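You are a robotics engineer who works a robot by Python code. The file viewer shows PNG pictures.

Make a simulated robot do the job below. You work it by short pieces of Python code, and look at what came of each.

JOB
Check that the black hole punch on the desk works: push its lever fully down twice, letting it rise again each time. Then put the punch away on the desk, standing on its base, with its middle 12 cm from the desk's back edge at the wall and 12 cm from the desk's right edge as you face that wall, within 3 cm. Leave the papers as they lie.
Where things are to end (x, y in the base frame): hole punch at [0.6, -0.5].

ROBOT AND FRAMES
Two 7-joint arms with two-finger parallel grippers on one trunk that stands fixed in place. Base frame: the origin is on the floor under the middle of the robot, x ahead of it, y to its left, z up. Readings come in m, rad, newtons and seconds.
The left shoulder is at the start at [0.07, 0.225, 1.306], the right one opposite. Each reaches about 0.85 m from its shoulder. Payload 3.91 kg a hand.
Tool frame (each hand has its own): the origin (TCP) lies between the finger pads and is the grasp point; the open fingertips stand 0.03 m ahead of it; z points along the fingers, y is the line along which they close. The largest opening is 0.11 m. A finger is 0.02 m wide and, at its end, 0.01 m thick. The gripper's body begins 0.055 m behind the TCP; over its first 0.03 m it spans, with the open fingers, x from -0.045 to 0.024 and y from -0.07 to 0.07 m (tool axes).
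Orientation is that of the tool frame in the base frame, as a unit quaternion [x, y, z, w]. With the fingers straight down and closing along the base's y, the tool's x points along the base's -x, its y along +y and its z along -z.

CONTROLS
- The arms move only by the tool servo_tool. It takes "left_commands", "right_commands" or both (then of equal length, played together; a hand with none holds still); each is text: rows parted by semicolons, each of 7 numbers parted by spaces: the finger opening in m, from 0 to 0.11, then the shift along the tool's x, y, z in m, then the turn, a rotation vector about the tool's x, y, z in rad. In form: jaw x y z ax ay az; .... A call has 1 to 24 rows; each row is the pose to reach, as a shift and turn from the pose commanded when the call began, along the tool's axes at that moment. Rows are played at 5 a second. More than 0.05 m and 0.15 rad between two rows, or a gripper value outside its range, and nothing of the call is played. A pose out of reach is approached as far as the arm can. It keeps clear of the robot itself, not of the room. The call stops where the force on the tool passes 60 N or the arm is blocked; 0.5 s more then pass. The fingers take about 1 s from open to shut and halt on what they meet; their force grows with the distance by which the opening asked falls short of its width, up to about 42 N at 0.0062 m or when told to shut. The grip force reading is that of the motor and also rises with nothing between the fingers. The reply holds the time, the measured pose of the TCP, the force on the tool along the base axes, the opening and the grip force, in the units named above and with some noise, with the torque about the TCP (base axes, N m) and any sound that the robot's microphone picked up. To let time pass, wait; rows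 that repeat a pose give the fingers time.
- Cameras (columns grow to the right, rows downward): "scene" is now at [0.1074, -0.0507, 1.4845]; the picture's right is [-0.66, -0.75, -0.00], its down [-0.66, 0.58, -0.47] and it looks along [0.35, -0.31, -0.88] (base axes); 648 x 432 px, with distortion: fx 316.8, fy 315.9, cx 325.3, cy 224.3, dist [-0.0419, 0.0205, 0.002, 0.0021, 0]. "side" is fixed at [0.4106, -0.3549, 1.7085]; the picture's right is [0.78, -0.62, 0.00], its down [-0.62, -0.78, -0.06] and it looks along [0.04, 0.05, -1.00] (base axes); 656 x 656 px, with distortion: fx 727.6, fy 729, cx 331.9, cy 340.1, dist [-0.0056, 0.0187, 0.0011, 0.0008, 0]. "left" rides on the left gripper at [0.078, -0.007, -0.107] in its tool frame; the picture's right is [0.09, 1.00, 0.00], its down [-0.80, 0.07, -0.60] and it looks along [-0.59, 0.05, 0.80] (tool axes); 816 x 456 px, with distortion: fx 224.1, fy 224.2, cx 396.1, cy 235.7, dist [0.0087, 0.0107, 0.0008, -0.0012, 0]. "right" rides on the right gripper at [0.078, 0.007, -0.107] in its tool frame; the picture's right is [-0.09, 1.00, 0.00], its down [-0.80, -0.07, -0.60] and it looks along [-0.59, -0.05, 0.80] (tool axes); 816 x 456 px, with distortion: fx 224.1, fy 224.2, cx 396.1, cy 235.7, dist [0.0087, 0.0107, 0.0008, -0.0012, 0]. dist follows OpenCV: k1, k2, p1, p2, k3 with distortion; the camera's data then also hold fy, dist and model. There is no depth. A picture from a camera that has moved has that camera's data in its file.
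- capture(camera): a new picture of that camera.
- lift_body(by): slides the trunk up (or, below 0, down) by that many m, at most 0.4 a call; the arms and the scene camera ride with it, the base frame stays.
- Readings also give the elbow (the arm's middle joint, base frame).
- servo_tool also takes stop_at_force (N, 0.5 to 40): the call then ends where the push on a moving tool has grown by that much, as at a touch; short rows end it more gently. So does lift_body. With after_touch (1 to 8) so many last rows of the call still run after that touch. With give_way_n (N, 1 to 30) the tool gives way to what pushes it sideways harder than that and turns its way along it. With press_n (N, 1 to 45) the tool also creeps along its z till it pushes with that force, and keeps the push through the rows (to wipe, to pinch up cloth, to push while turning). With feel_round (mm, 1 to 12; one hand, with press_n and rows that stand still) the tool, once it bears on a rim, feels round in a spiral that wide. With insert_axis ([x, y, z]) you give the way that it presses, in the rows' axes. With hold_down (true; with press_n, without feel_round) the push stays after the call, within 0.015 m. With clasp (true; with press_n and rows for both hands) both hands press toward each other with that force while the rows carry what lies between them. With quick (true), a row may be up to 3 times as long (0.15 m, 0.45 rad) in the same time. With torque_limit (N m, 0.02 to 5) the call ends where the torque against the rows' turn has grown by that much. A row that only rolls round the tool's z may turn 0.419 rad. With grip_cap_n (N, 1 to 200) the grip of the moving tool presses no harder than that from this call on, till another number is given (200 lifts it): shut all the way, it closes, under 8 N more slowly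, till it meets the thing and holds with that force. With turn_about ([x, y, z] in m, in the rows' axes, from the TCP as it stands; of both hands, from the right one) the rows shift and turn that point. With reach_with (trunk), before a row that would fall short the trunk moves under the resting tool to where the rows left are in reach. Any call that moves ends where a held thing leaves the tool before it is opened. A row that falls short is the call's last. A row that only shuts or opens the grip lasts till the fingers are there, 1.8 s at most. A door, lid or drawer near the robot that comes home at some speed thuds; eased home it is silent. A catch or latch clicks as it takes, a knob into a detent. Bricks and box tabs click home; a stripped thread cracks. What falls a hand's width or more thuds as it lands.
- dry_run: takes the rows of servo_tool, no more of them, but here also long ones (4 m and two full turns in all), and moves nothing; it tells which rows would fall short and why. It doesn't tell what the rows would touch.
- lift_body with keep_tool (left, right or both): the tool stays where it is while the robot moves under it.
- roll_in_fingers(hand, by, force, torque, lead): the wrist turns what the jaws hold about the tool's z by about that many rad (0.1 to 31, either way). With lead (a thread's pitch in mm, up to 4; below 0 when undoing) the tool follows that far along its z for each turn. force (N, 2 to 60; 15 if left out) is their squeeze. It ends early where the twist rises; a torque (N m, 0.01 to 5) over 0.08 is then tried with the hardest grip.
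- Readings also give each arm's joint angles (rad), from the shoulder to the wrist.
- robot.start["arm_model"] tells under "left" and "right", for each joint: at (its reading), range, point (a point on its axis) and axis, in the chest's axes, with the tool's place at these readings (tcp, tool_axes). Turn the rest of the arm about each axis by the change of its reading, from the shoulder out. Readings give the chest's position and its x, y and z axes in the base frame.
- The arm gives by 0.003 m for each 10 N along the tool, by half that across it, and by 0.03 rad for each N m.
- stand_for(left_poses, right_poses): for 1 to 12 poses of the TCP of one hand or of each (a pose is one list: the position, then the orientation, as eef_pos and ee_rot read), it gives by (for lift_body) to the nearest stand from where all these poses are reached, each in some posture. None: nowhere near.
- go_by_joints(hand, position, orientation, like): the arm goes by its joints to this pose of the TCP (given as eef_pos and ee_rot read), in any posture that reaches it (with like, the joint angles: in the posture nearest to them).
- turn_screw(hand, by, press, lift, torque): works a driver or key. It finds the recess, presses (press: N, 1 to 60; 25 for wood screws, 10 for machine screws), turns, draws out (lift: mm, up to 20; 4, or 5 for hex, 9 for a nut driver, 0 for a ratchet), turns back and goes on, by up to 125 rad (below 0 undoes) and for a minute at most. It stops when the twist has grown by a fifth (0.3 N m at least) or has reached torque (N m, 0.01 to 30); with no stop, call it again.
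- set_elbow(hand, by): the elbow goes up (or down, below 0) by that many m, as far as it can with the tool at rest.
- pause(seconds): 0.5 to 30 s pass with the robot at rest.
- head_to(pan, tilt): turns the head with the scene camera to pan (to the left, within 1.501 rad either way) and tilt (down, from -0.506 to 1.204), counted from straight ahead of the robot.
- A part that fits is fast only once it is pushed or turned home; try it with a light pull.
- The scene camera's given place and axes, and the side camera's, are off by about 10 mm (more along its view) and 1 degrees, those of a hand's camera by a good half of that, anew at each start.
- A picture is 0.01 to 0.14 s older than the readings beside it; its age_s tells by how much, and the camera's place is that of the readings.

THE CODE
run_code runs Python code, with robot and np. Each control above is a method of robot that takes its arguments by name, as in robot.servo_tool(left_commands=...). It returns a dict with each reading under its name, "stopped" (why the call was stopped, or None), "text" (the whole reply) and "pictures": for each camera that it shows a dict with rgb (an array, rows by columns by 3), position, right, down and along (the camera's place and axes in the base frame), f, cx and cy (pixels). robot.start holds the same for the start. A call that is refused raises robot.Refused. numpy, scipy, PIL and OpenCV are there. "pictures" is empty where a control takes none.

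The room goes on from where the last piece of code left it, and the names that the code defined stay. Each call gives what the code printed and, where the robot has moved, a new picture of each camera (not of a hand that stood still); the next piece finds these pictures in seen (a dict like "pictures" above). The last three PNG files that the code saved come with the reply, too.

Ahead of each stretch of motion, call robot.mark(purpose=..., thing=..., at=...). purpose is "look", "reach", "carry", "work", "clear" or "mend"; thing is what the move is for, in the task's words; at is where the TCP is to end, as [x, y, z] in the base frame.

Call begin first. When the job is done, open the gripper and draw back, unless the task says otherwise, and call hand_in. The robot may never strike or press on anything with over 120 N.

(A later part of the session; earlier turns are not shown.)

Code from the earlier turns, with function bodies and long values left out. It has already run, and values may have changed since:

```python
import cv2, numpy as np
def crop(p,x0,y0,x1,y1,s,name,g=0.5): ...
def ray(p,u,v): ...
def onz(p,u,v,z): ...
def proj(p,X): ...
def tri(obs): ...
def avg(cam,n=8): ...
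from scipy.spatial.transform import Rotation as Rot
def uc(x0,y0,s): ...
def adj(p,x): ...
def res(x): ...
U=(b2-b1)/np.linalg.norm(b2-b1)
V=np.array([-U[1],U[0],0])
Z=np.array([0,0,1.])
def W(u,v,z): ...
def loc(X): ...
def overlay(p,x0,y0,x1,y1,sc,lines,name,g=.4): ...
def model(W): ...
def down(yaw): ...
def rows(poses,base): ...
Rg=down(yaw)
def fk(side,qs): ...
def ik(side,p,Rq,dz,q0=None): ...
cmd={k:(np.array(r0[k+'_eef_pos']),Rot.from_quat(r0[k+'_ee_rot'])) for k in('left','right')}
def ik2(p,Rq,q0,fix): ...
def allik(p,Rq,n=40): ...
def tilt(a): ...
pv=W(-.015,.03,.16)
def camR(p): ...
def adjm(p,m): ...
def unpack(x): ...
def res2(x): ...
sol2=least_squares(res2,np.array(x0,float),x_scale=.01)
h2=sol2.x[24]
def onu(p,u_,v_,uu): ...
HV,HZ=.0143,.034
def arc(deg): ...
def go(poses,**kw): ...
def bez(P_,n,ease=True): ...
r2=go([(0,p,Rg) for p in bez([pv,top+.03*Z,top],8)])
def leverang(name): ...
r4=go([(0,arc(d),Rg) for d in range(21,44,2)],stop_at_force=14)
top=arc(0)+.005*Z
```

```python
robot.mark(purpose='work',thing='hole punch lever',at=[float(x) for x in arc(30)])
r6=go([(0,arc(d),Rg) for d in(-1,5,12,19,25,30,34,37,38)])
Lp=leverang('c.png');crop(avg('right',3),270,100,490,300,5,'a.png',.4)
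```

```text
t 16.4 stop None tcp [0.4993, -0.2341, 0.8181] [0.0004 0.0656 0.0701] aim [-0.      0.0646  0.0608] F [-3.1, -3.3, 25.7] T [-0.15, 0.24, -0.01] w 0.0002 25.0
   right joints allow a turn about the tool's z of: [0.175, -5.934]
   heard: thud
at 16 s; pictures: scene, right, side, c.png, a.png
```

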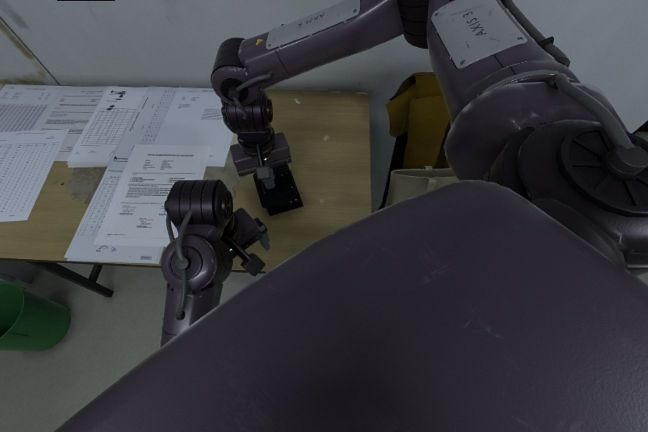

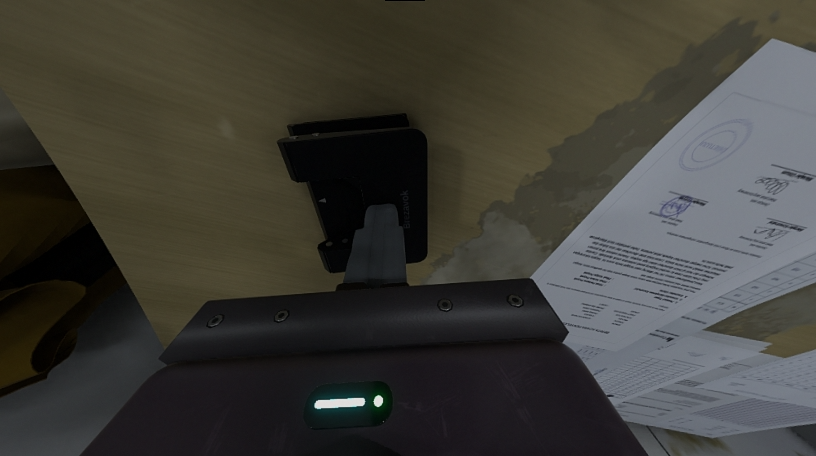

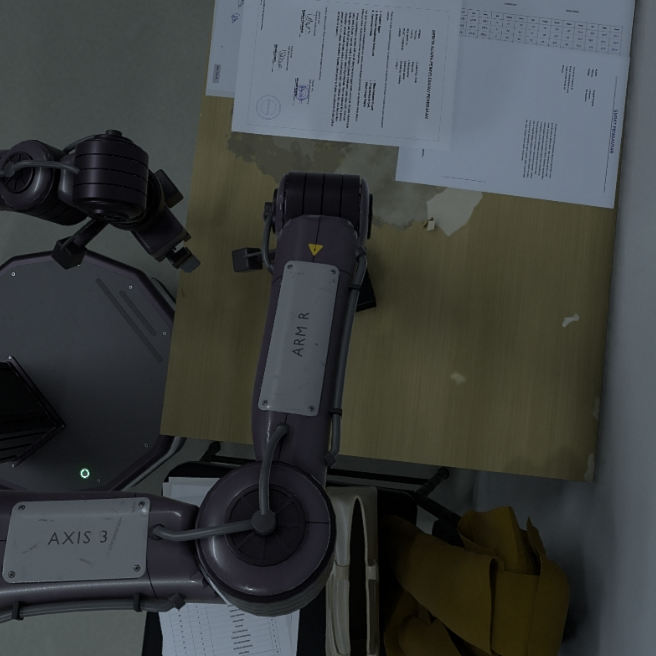

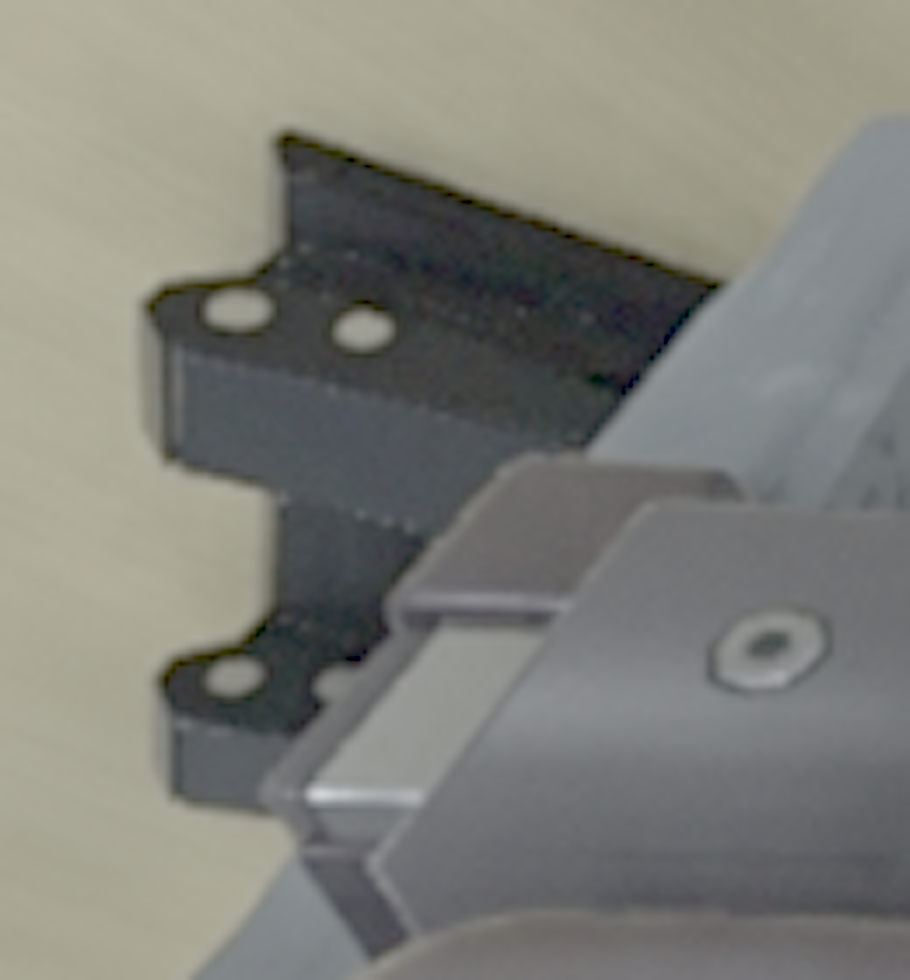

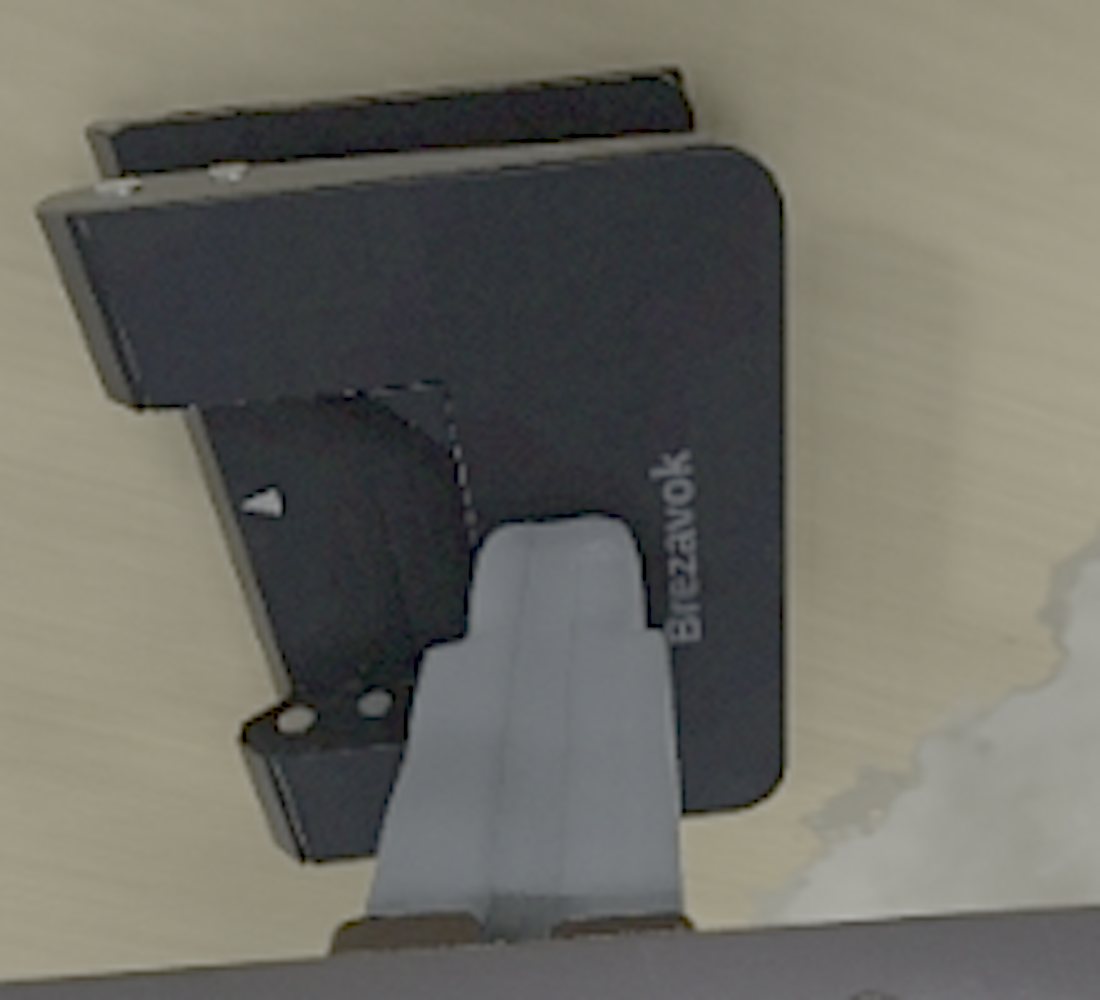

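```python
pre=W(-.010,.045,.116)
robot.mark(purpose='work',thing='hole punch lever',at=[float(x) for x in pre])
ps=[(0,arc(d),Rg) for d in(30,22,13,4)]+[(0,W(-.001,.052,.105),tilt(.01)),(0.03,W(-.003,.049,.114),tilt(.04)),(0.07,W(-.006,.047,.120),tilt(.07)),(0.11,W(-.008,.046,.122),tilt(.10)),(0.11,W(-.009,.045,.121),tilt(.125)),(0.11,W(-.010,.045,.119),tilt(.14)),(0.11,pre,tilt(.15))]
r7=go(ps)
R2=avg('right',6);R2a=adjm(R2,sol2.x[18:24])
overlay(R2a,260,100,520,300,5,model(W),'a.png');Lp=leverang('c.png')
```

```text
t 19.1 stop None tcp [0.4814, -0.248, 0.8633] [-0.0108  0.0459  0.1153] aim [-0.01   0.045  0.116] F [-0.1, 0.5, -0.5] T [0.02, -0.03, 0.0] w 0.1099 0.0
   right joints allow a turn about the tool's z of: [0.175, -5.934]
at 19 s; pictures: scene, right, side, a.png, c.png
```

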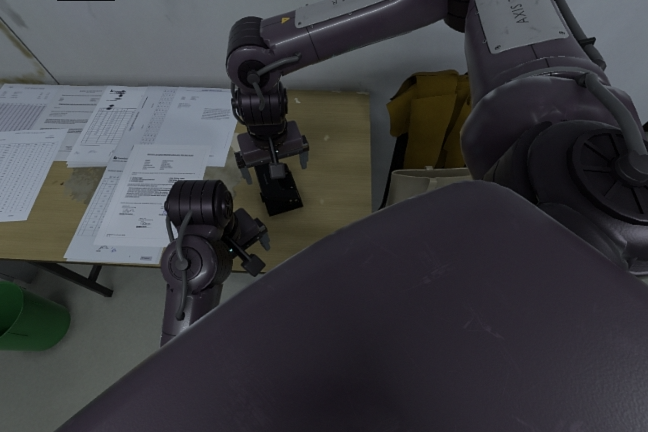

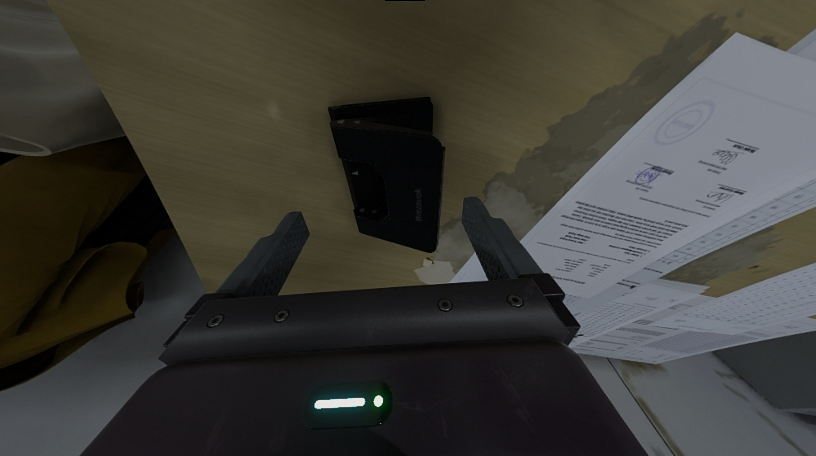

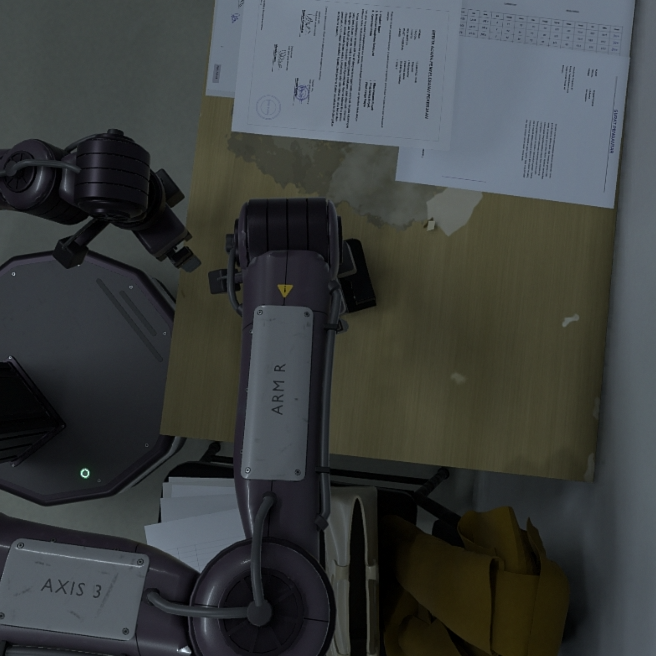

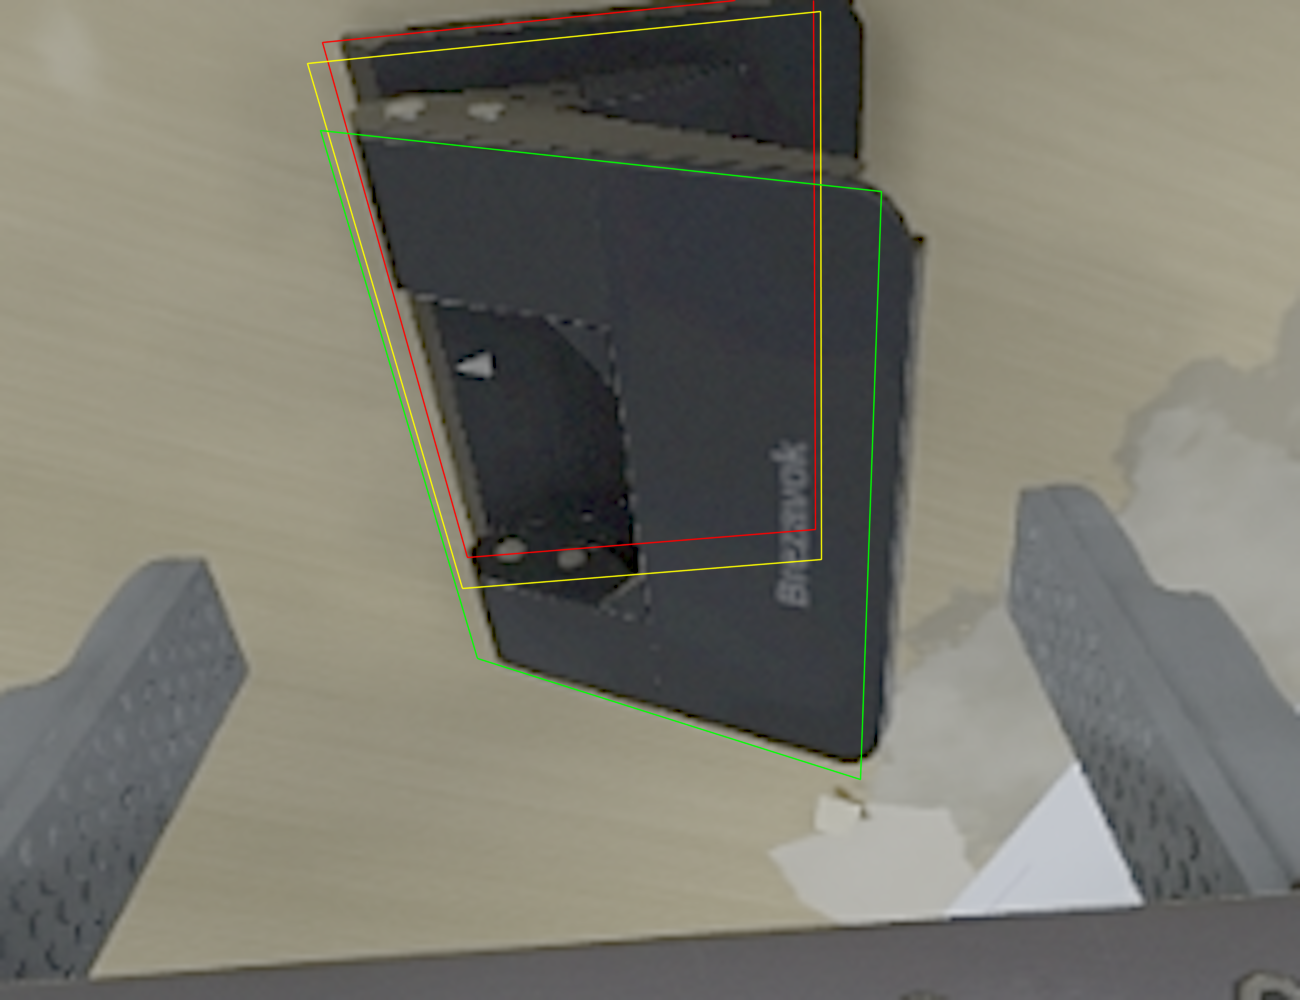

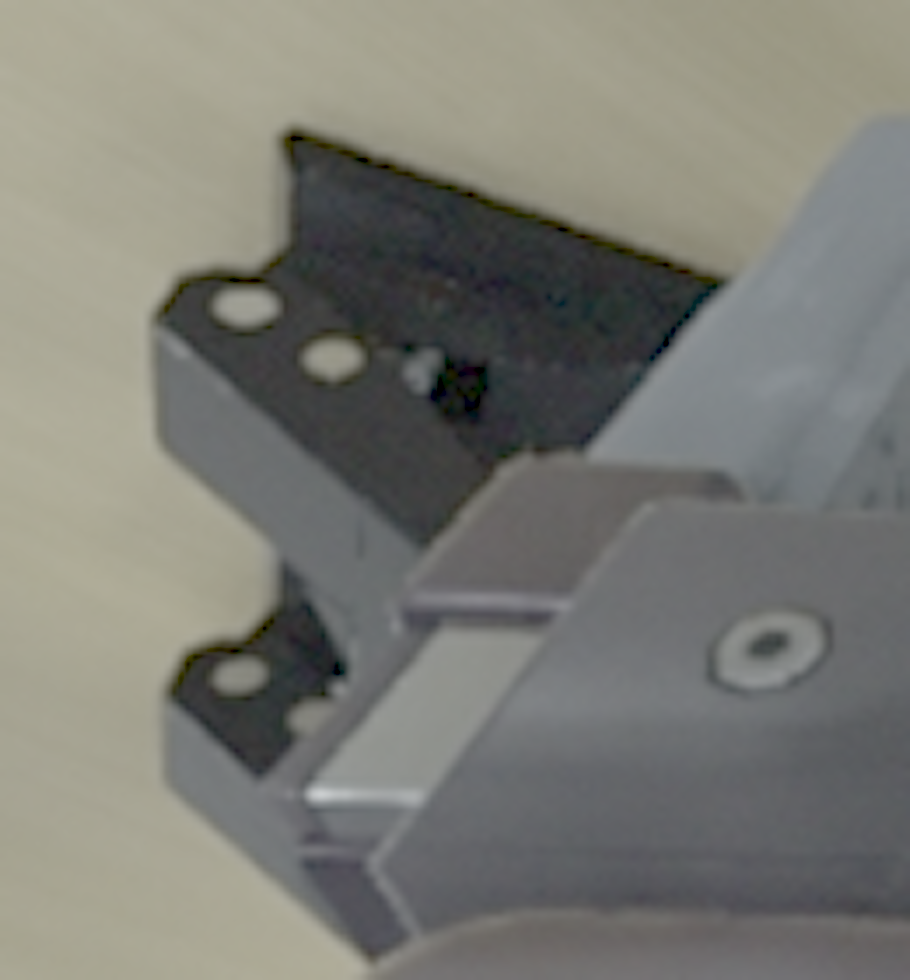

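```python
Rt=tilt(.15);g=W(-.004,.0465,.034)
robot.mark(purpose='reach',thing='hole punch',at=[float(x) for x in g])
r8=go([(0.11,pre+(g-pre)*t,Rt) for t in(.1,.3,.55,.75,.88)])
if r8['stopped'] is None and abs(r8['right_ft_force'][2])<3:
    r8=go([(0.11,pre+(g-pre)*t,Rt) for t in(.93,.97,1)],stop_at_force=4)
    if r8['stopped'] is None:
        r9=go([(0.0,g,Rt)],grip_cap_n=28)
crop(avg('right',4),230,90,530,320,4,'a.png',.4);Lp=leverang('c.png');crop(avg('scene',3),235,140,325,230,10,'b.png',.4)
```

```text
t 20.4 stop None tcp [0.4883, -0.2496, 0.7911] [-0.0038  0.0471  0.0431] aim [-0.0047  0.0463  0.0438] F [0.6, -0.8, 0.2] T [0.01, 0.01, 0.0] w 0.1099 0.1
   right joints allow a turn about the tool's z of: [0.175, -5.934]
t 21.3 stop None tcp [0.4886, -0.2493, 0.7822] [-0.0037  0.0475  0.0342] aim [-0.004   0.0465  0.034 ] F [-0.1, 0.7, 0.0] T [-0.02, 0.02, 0.0] w 0.1099 0.0
   right joints allow a turn about the tool's z of: [0.175, -5.934]
t 22.9 stop None tcp [0.4876, -0.2498, 0.7823] [-0.0044  0.0466  0.0343] aim [-0.004   0.0465  0.034 ] F [0.2, -0.1, -1.1] T [0.06, 0.13, 0.01] w 0.0883 25.3
   right joints allow a turn about the tool's z of: [0.175, -5.934]
at 23 s; pictures: scene, right, side, a.png, c.png, b.png
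```

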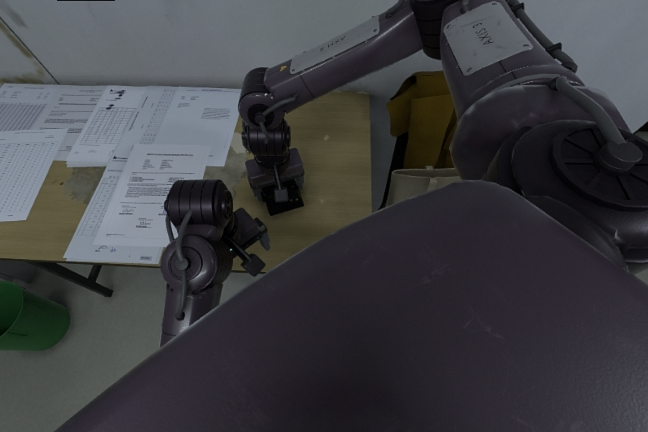

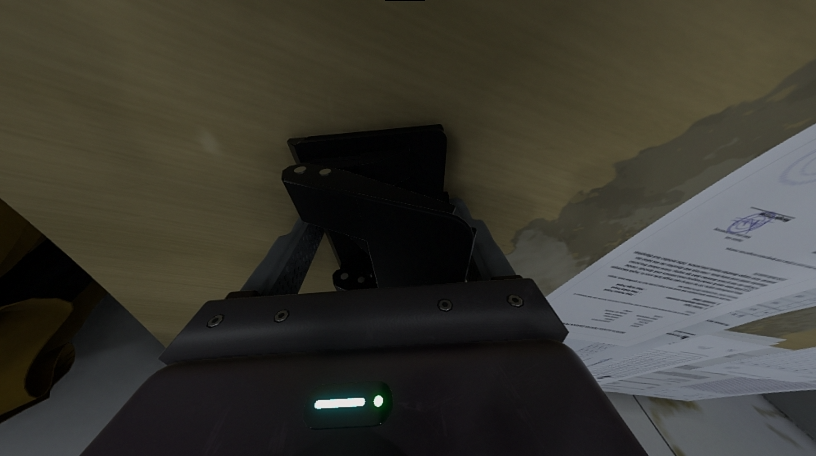

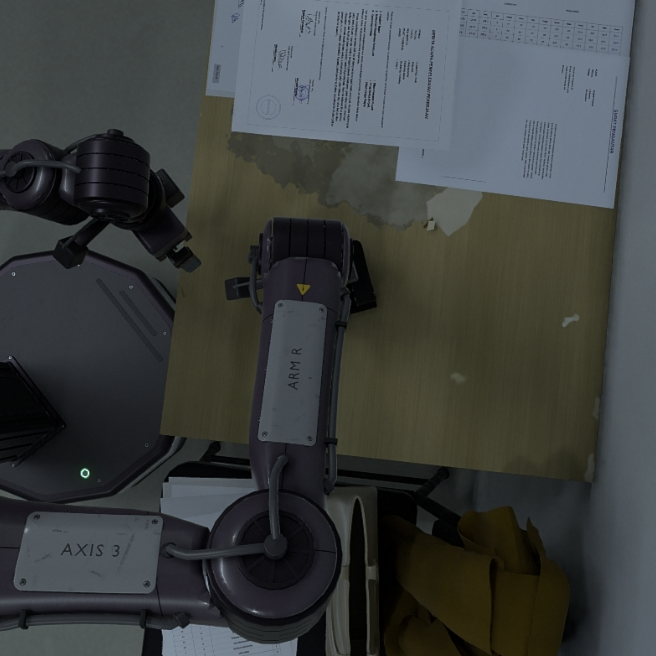

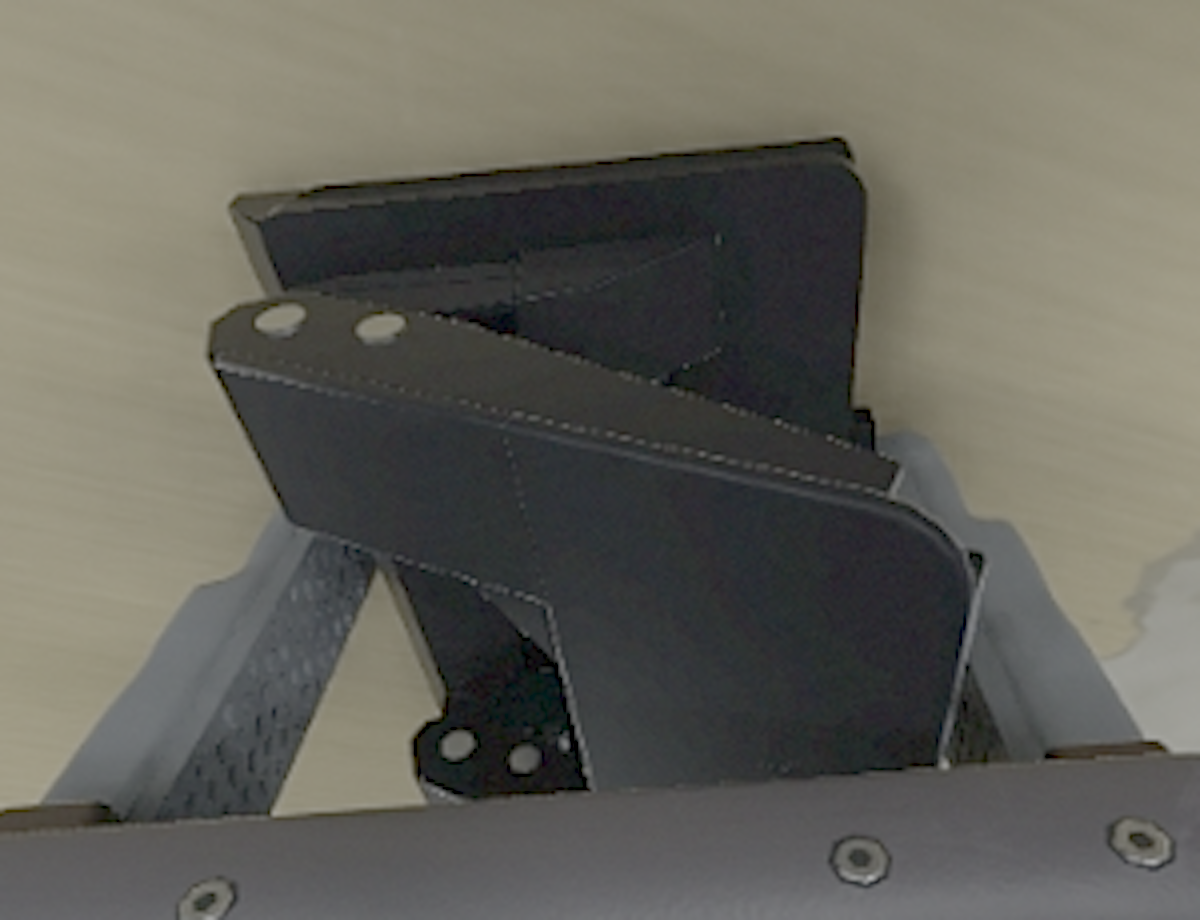

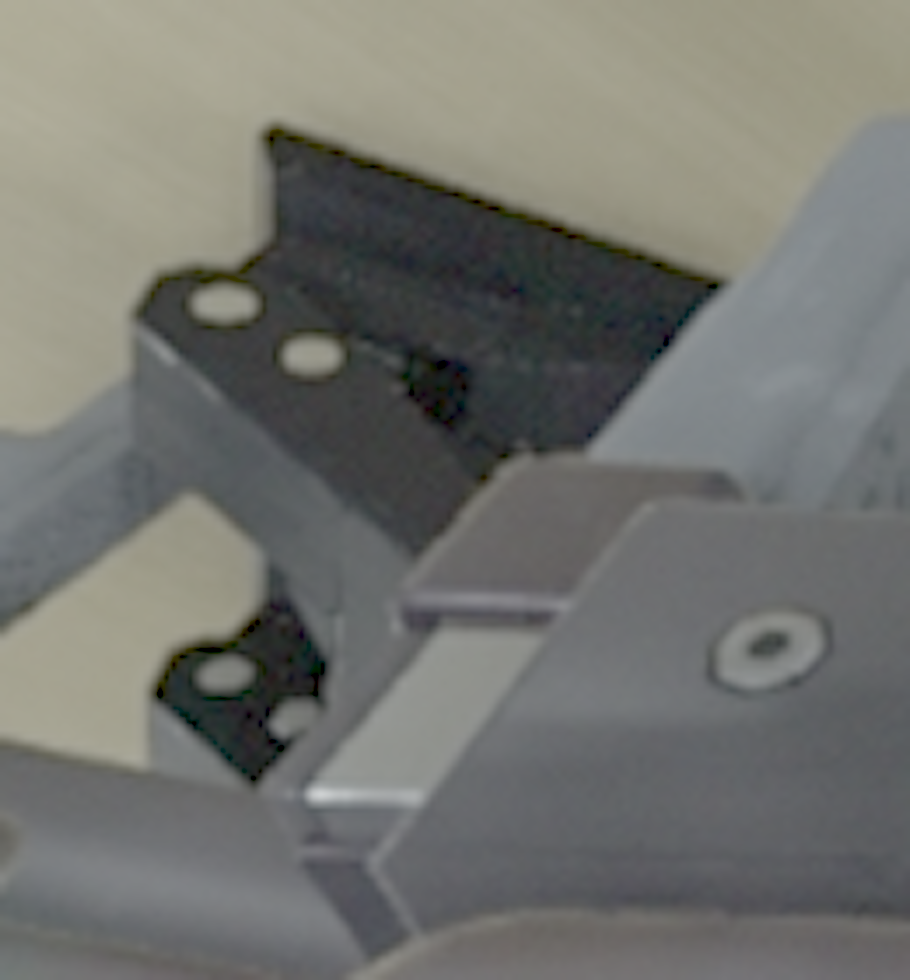

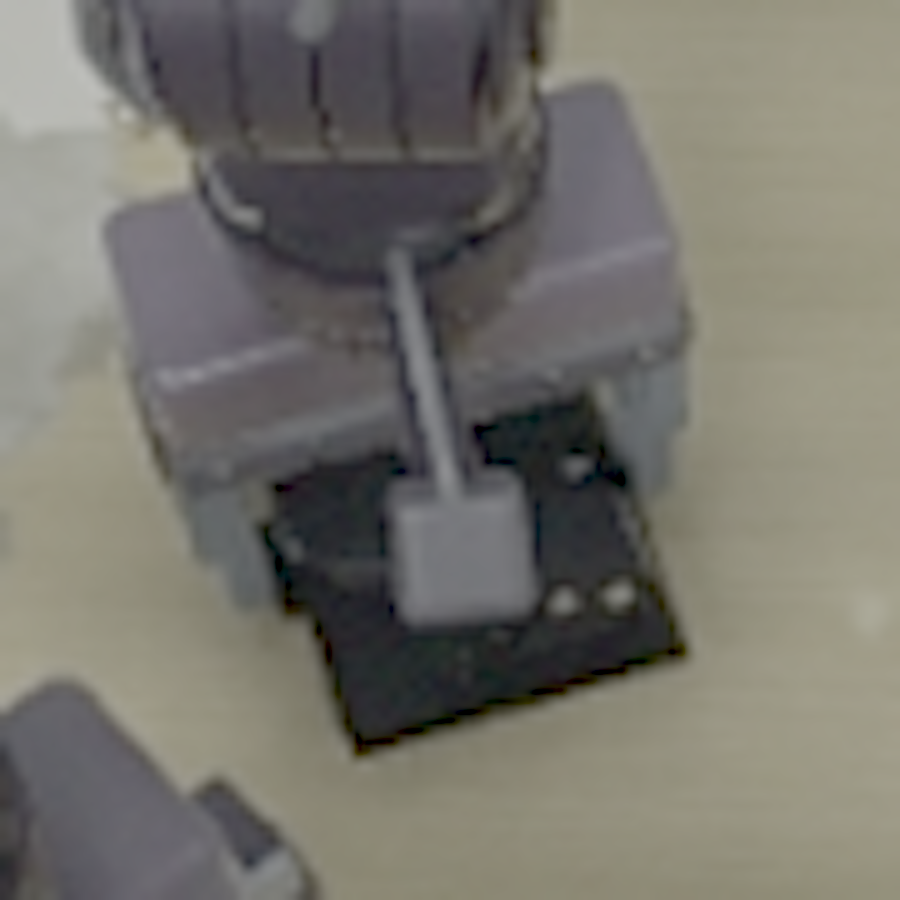

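```python
gp=np.array([.6,-.5,g[2]])-.004*U+.003*V
robot.mark(purpose='carry',thing='hole punch',at=[float(x) for x in gp])
dirn=(gp-g)/np.linalg.norm(gp-g)
up=g+.025*Z+.004*dirn
r10=go([(0,g+.004*Z,Rt),(0,g+.013*Z,Rt),(0,up,Rt)])
crop(avg('right',2),230,90,530,320,4,'b.png',.4)
if r10['stopped'] is None and r10['right_width']>.085:
    r11=go([(0,p,Rt) for p in bez([up,up+.03*Z+.04*dirn,gp+.06*Z-.02*dirn,gp+.012*Z],15)])
crop(avg('right',3),230,90,530,320,4,'a.png',.4)
```

```text
t 23.9 stop None tcp [0.4912, -0.2532, 0.8078] [0.0002 0.0448 0.0598] aim [-0.0011  0.0437  0.059 ] F [-0.1, -0.2, -3.3] T [0.03, 0.0, 0.0] w 0.0883 25.2
   right joints allow a turn about the tool's z of: [0.175, -5.934]
t 27.8 stop None tcp [0.5979, -0.495, 0.7919] [ 0.1913 -0.1378  0.0439] aim [ 0.1911 -0.1386  0.046 ] F [-0.6, 0.0, -3.0] T [0.01, -0.03, 0.0] w 0.0883 25.3
   right joints allow a turn about the tool's z of: [1.396, -5.411]
at 28 s; pictures: scene, right, side, b.png, a.png
```

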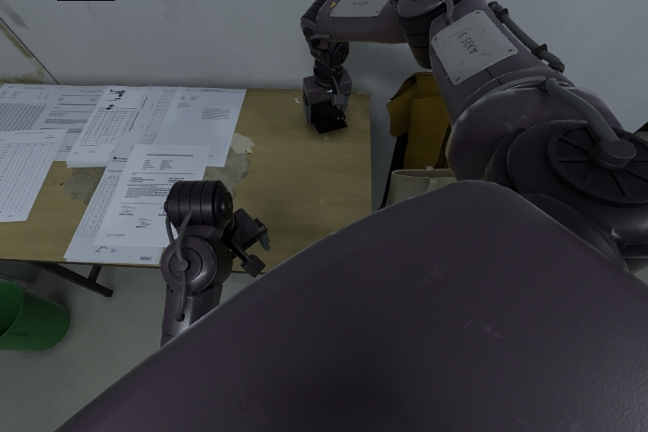

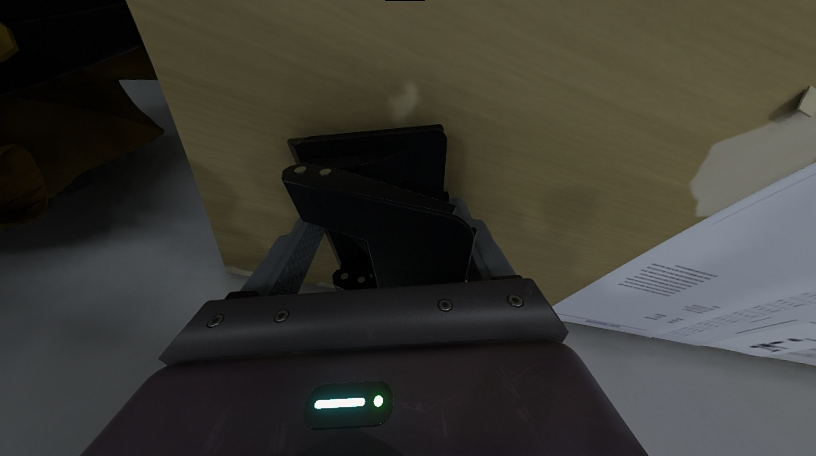

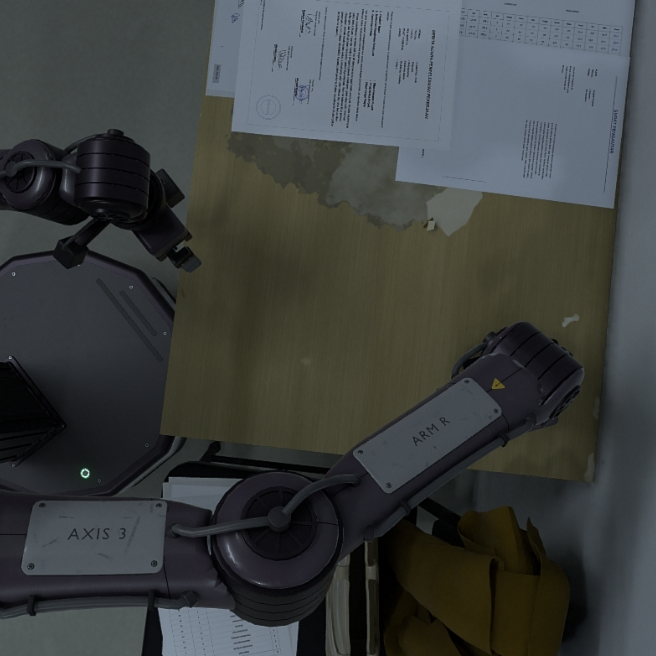

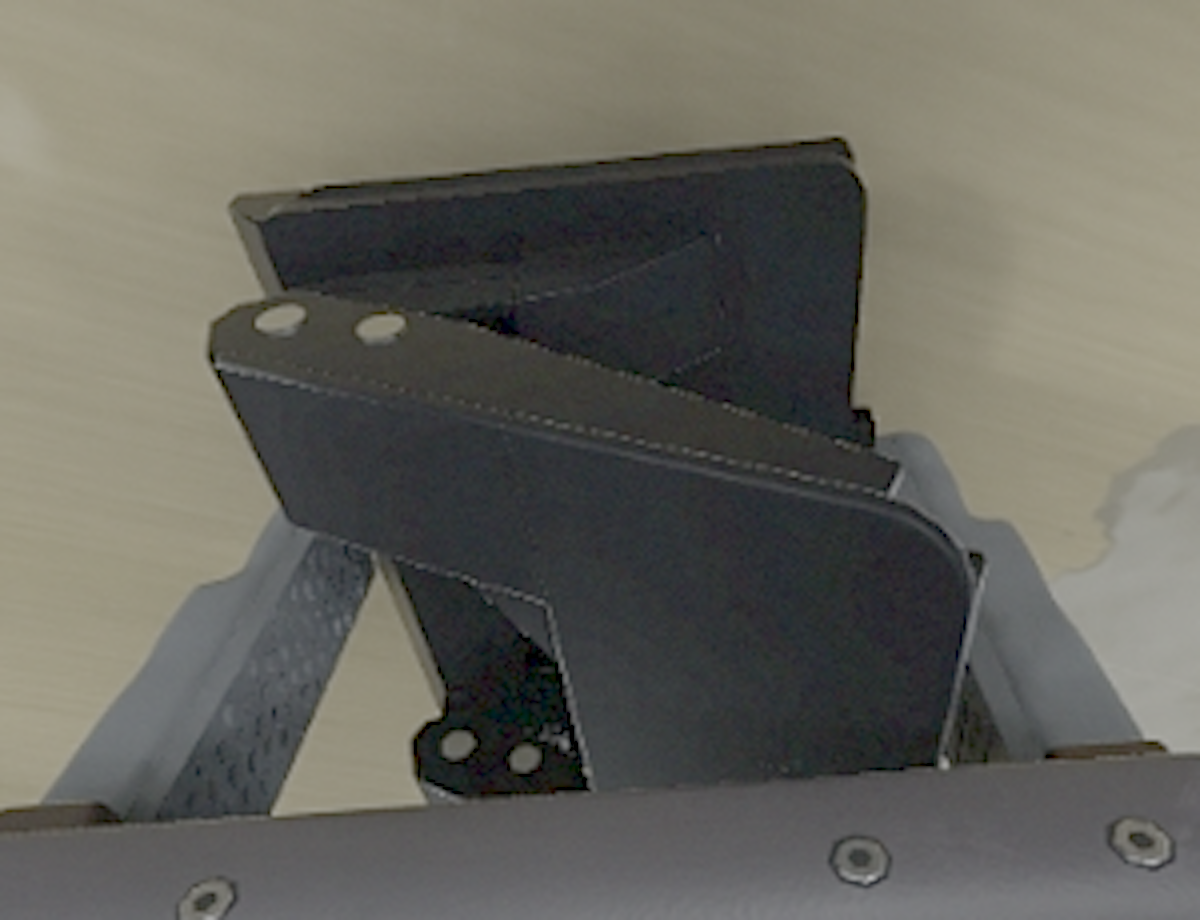

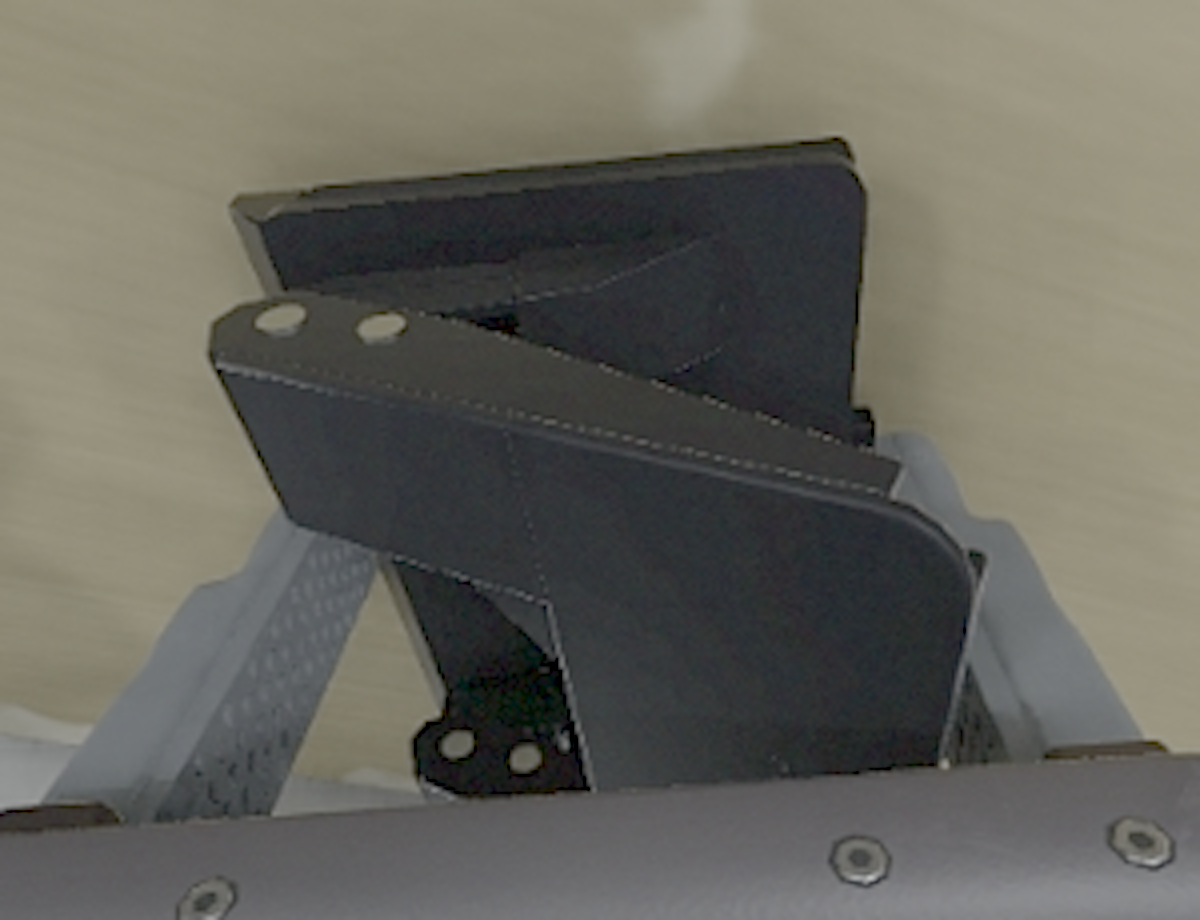

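```python
r12=go([(0,gp+dz*Z,Rt) for dz in(.008,.005,.0025,.0005,-.001,-.0025,-.004)],stop_at_force=4)
away=gp+.14*Z-.12*U+.03*V
print(robot.dry_run(right_commands=rows([(0.11,gp+.09*Z-.01*U,Rt),(0.11,away,Rt)],cmd['right']))['text'])
```

```text
t 29.6 stop stopped in row 6 (right hand): the force on the tool changed by as much as was asked; the commanded pose now lies on the row's line, as far along as the tool got tcp [0.5974, -0.4951, 0.7824] [ 0.1908 -0.1381  0.0344] aim [ 0.1911 -0.1386  0.03  ] F [0.6, -1.2, -1.3] T [-0.01, 0.1, 0.02] w 0.0883 25.8
   right joints allow a turn about the tool's z of: [5.585, -5.411]
   stopped in row 6 (right hand): the force on the tool changed by as much as was asked; the commanded pose now lies on the row's line, as far along as the tool got
every row is in reach
at 30 s; pictures: scene, right, side
```

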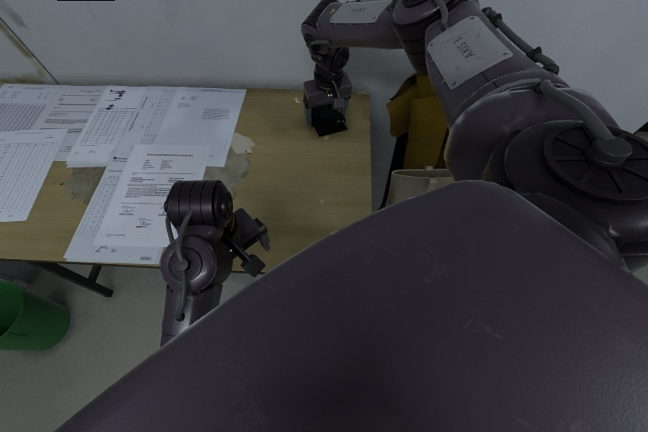

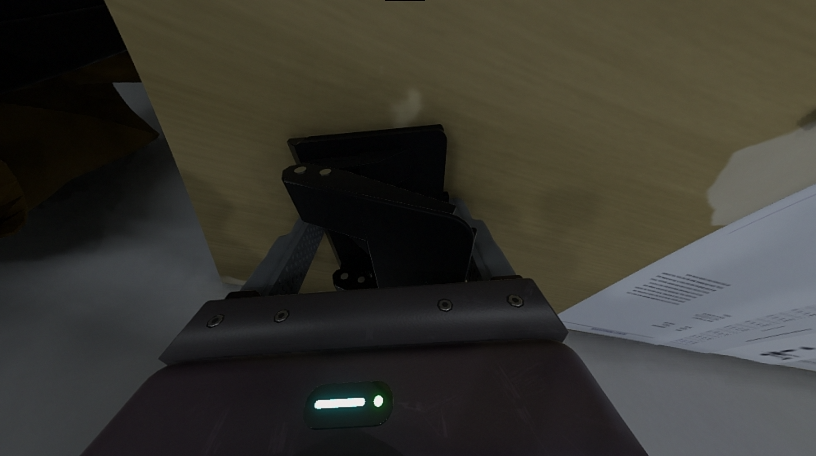

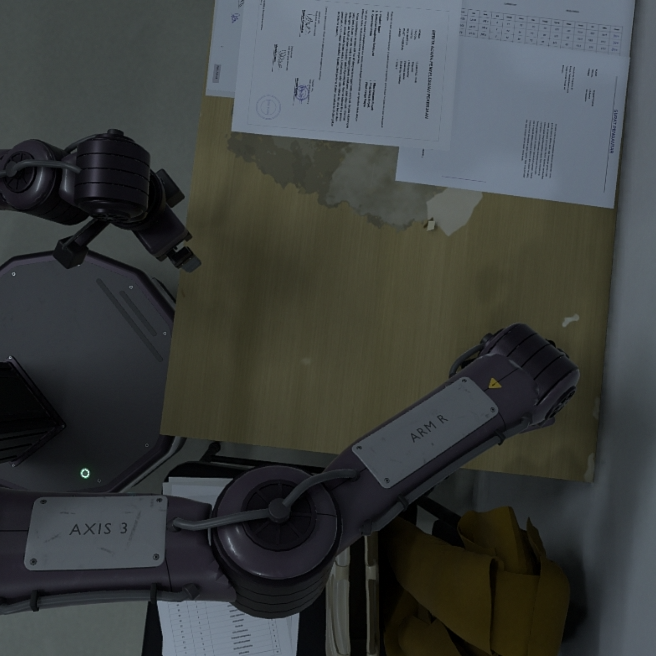

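```python
p0,Rc=cmd['right']
away=p0+.14*Z-.13*U+.03*V
robot.mark(purpose='clear',thing='hole punch',at=[float(x) for x in away])
r13=go([(0.11,p0,Rc)])
if r13['right_width']>.105:
    r14=go([(0.11,p,Rc) for p in bez([p0,p0+.08*Z-.005*U,p0+.135*Z-.03*U,away],11)])
S3=avg('side',4);R3=avg('right',4);C3=avg('scene',4)
def W2(u,v,z):return np.array([.6,-.5,h2])+u*U+(v-.041)*V+z*Z
overlay(adjm(S3,sol2.x[0:6]),420,290,630,500,5,model(W2),'a.png',.5)
overlay(adjm(R3,sol2.x[18:24]),240,130,480,310,5,model(W2),'b.png',.45)
overlay(adjm(C3,sol2.x[6:12]),280,75,380,155,10,model(W2),'c.png',.45)
```

```text
t 30.4 stop None tcp [0.5977, -0.4951, 0.7822] [ 0.1911 -0.138   0.0342] aim [ 0.1908 -0.1381  0.0344] F [-0.5, -0.4, 0.6] T [0.02, -0.02, 0.03] w 0.11 0.1
   right joints allow a turn about the tool's z of: [5.585, -5.411]
t 33.4 stop None tcp [0.4868, -0.417, 0.9235] [ 0.0588 -0.1082  0.1755] aim [ 0.0608 -0.1081  0.1744] F [0.6, 0.1, -0.3] T [-0.03, 0.0, 0.0] w 0.11 0.1
   right joints allow a turn about the tool's z of: [0.524, -5.411]
at 33 s; pictures: scene, right, side, a.png, b.png, c.png
```

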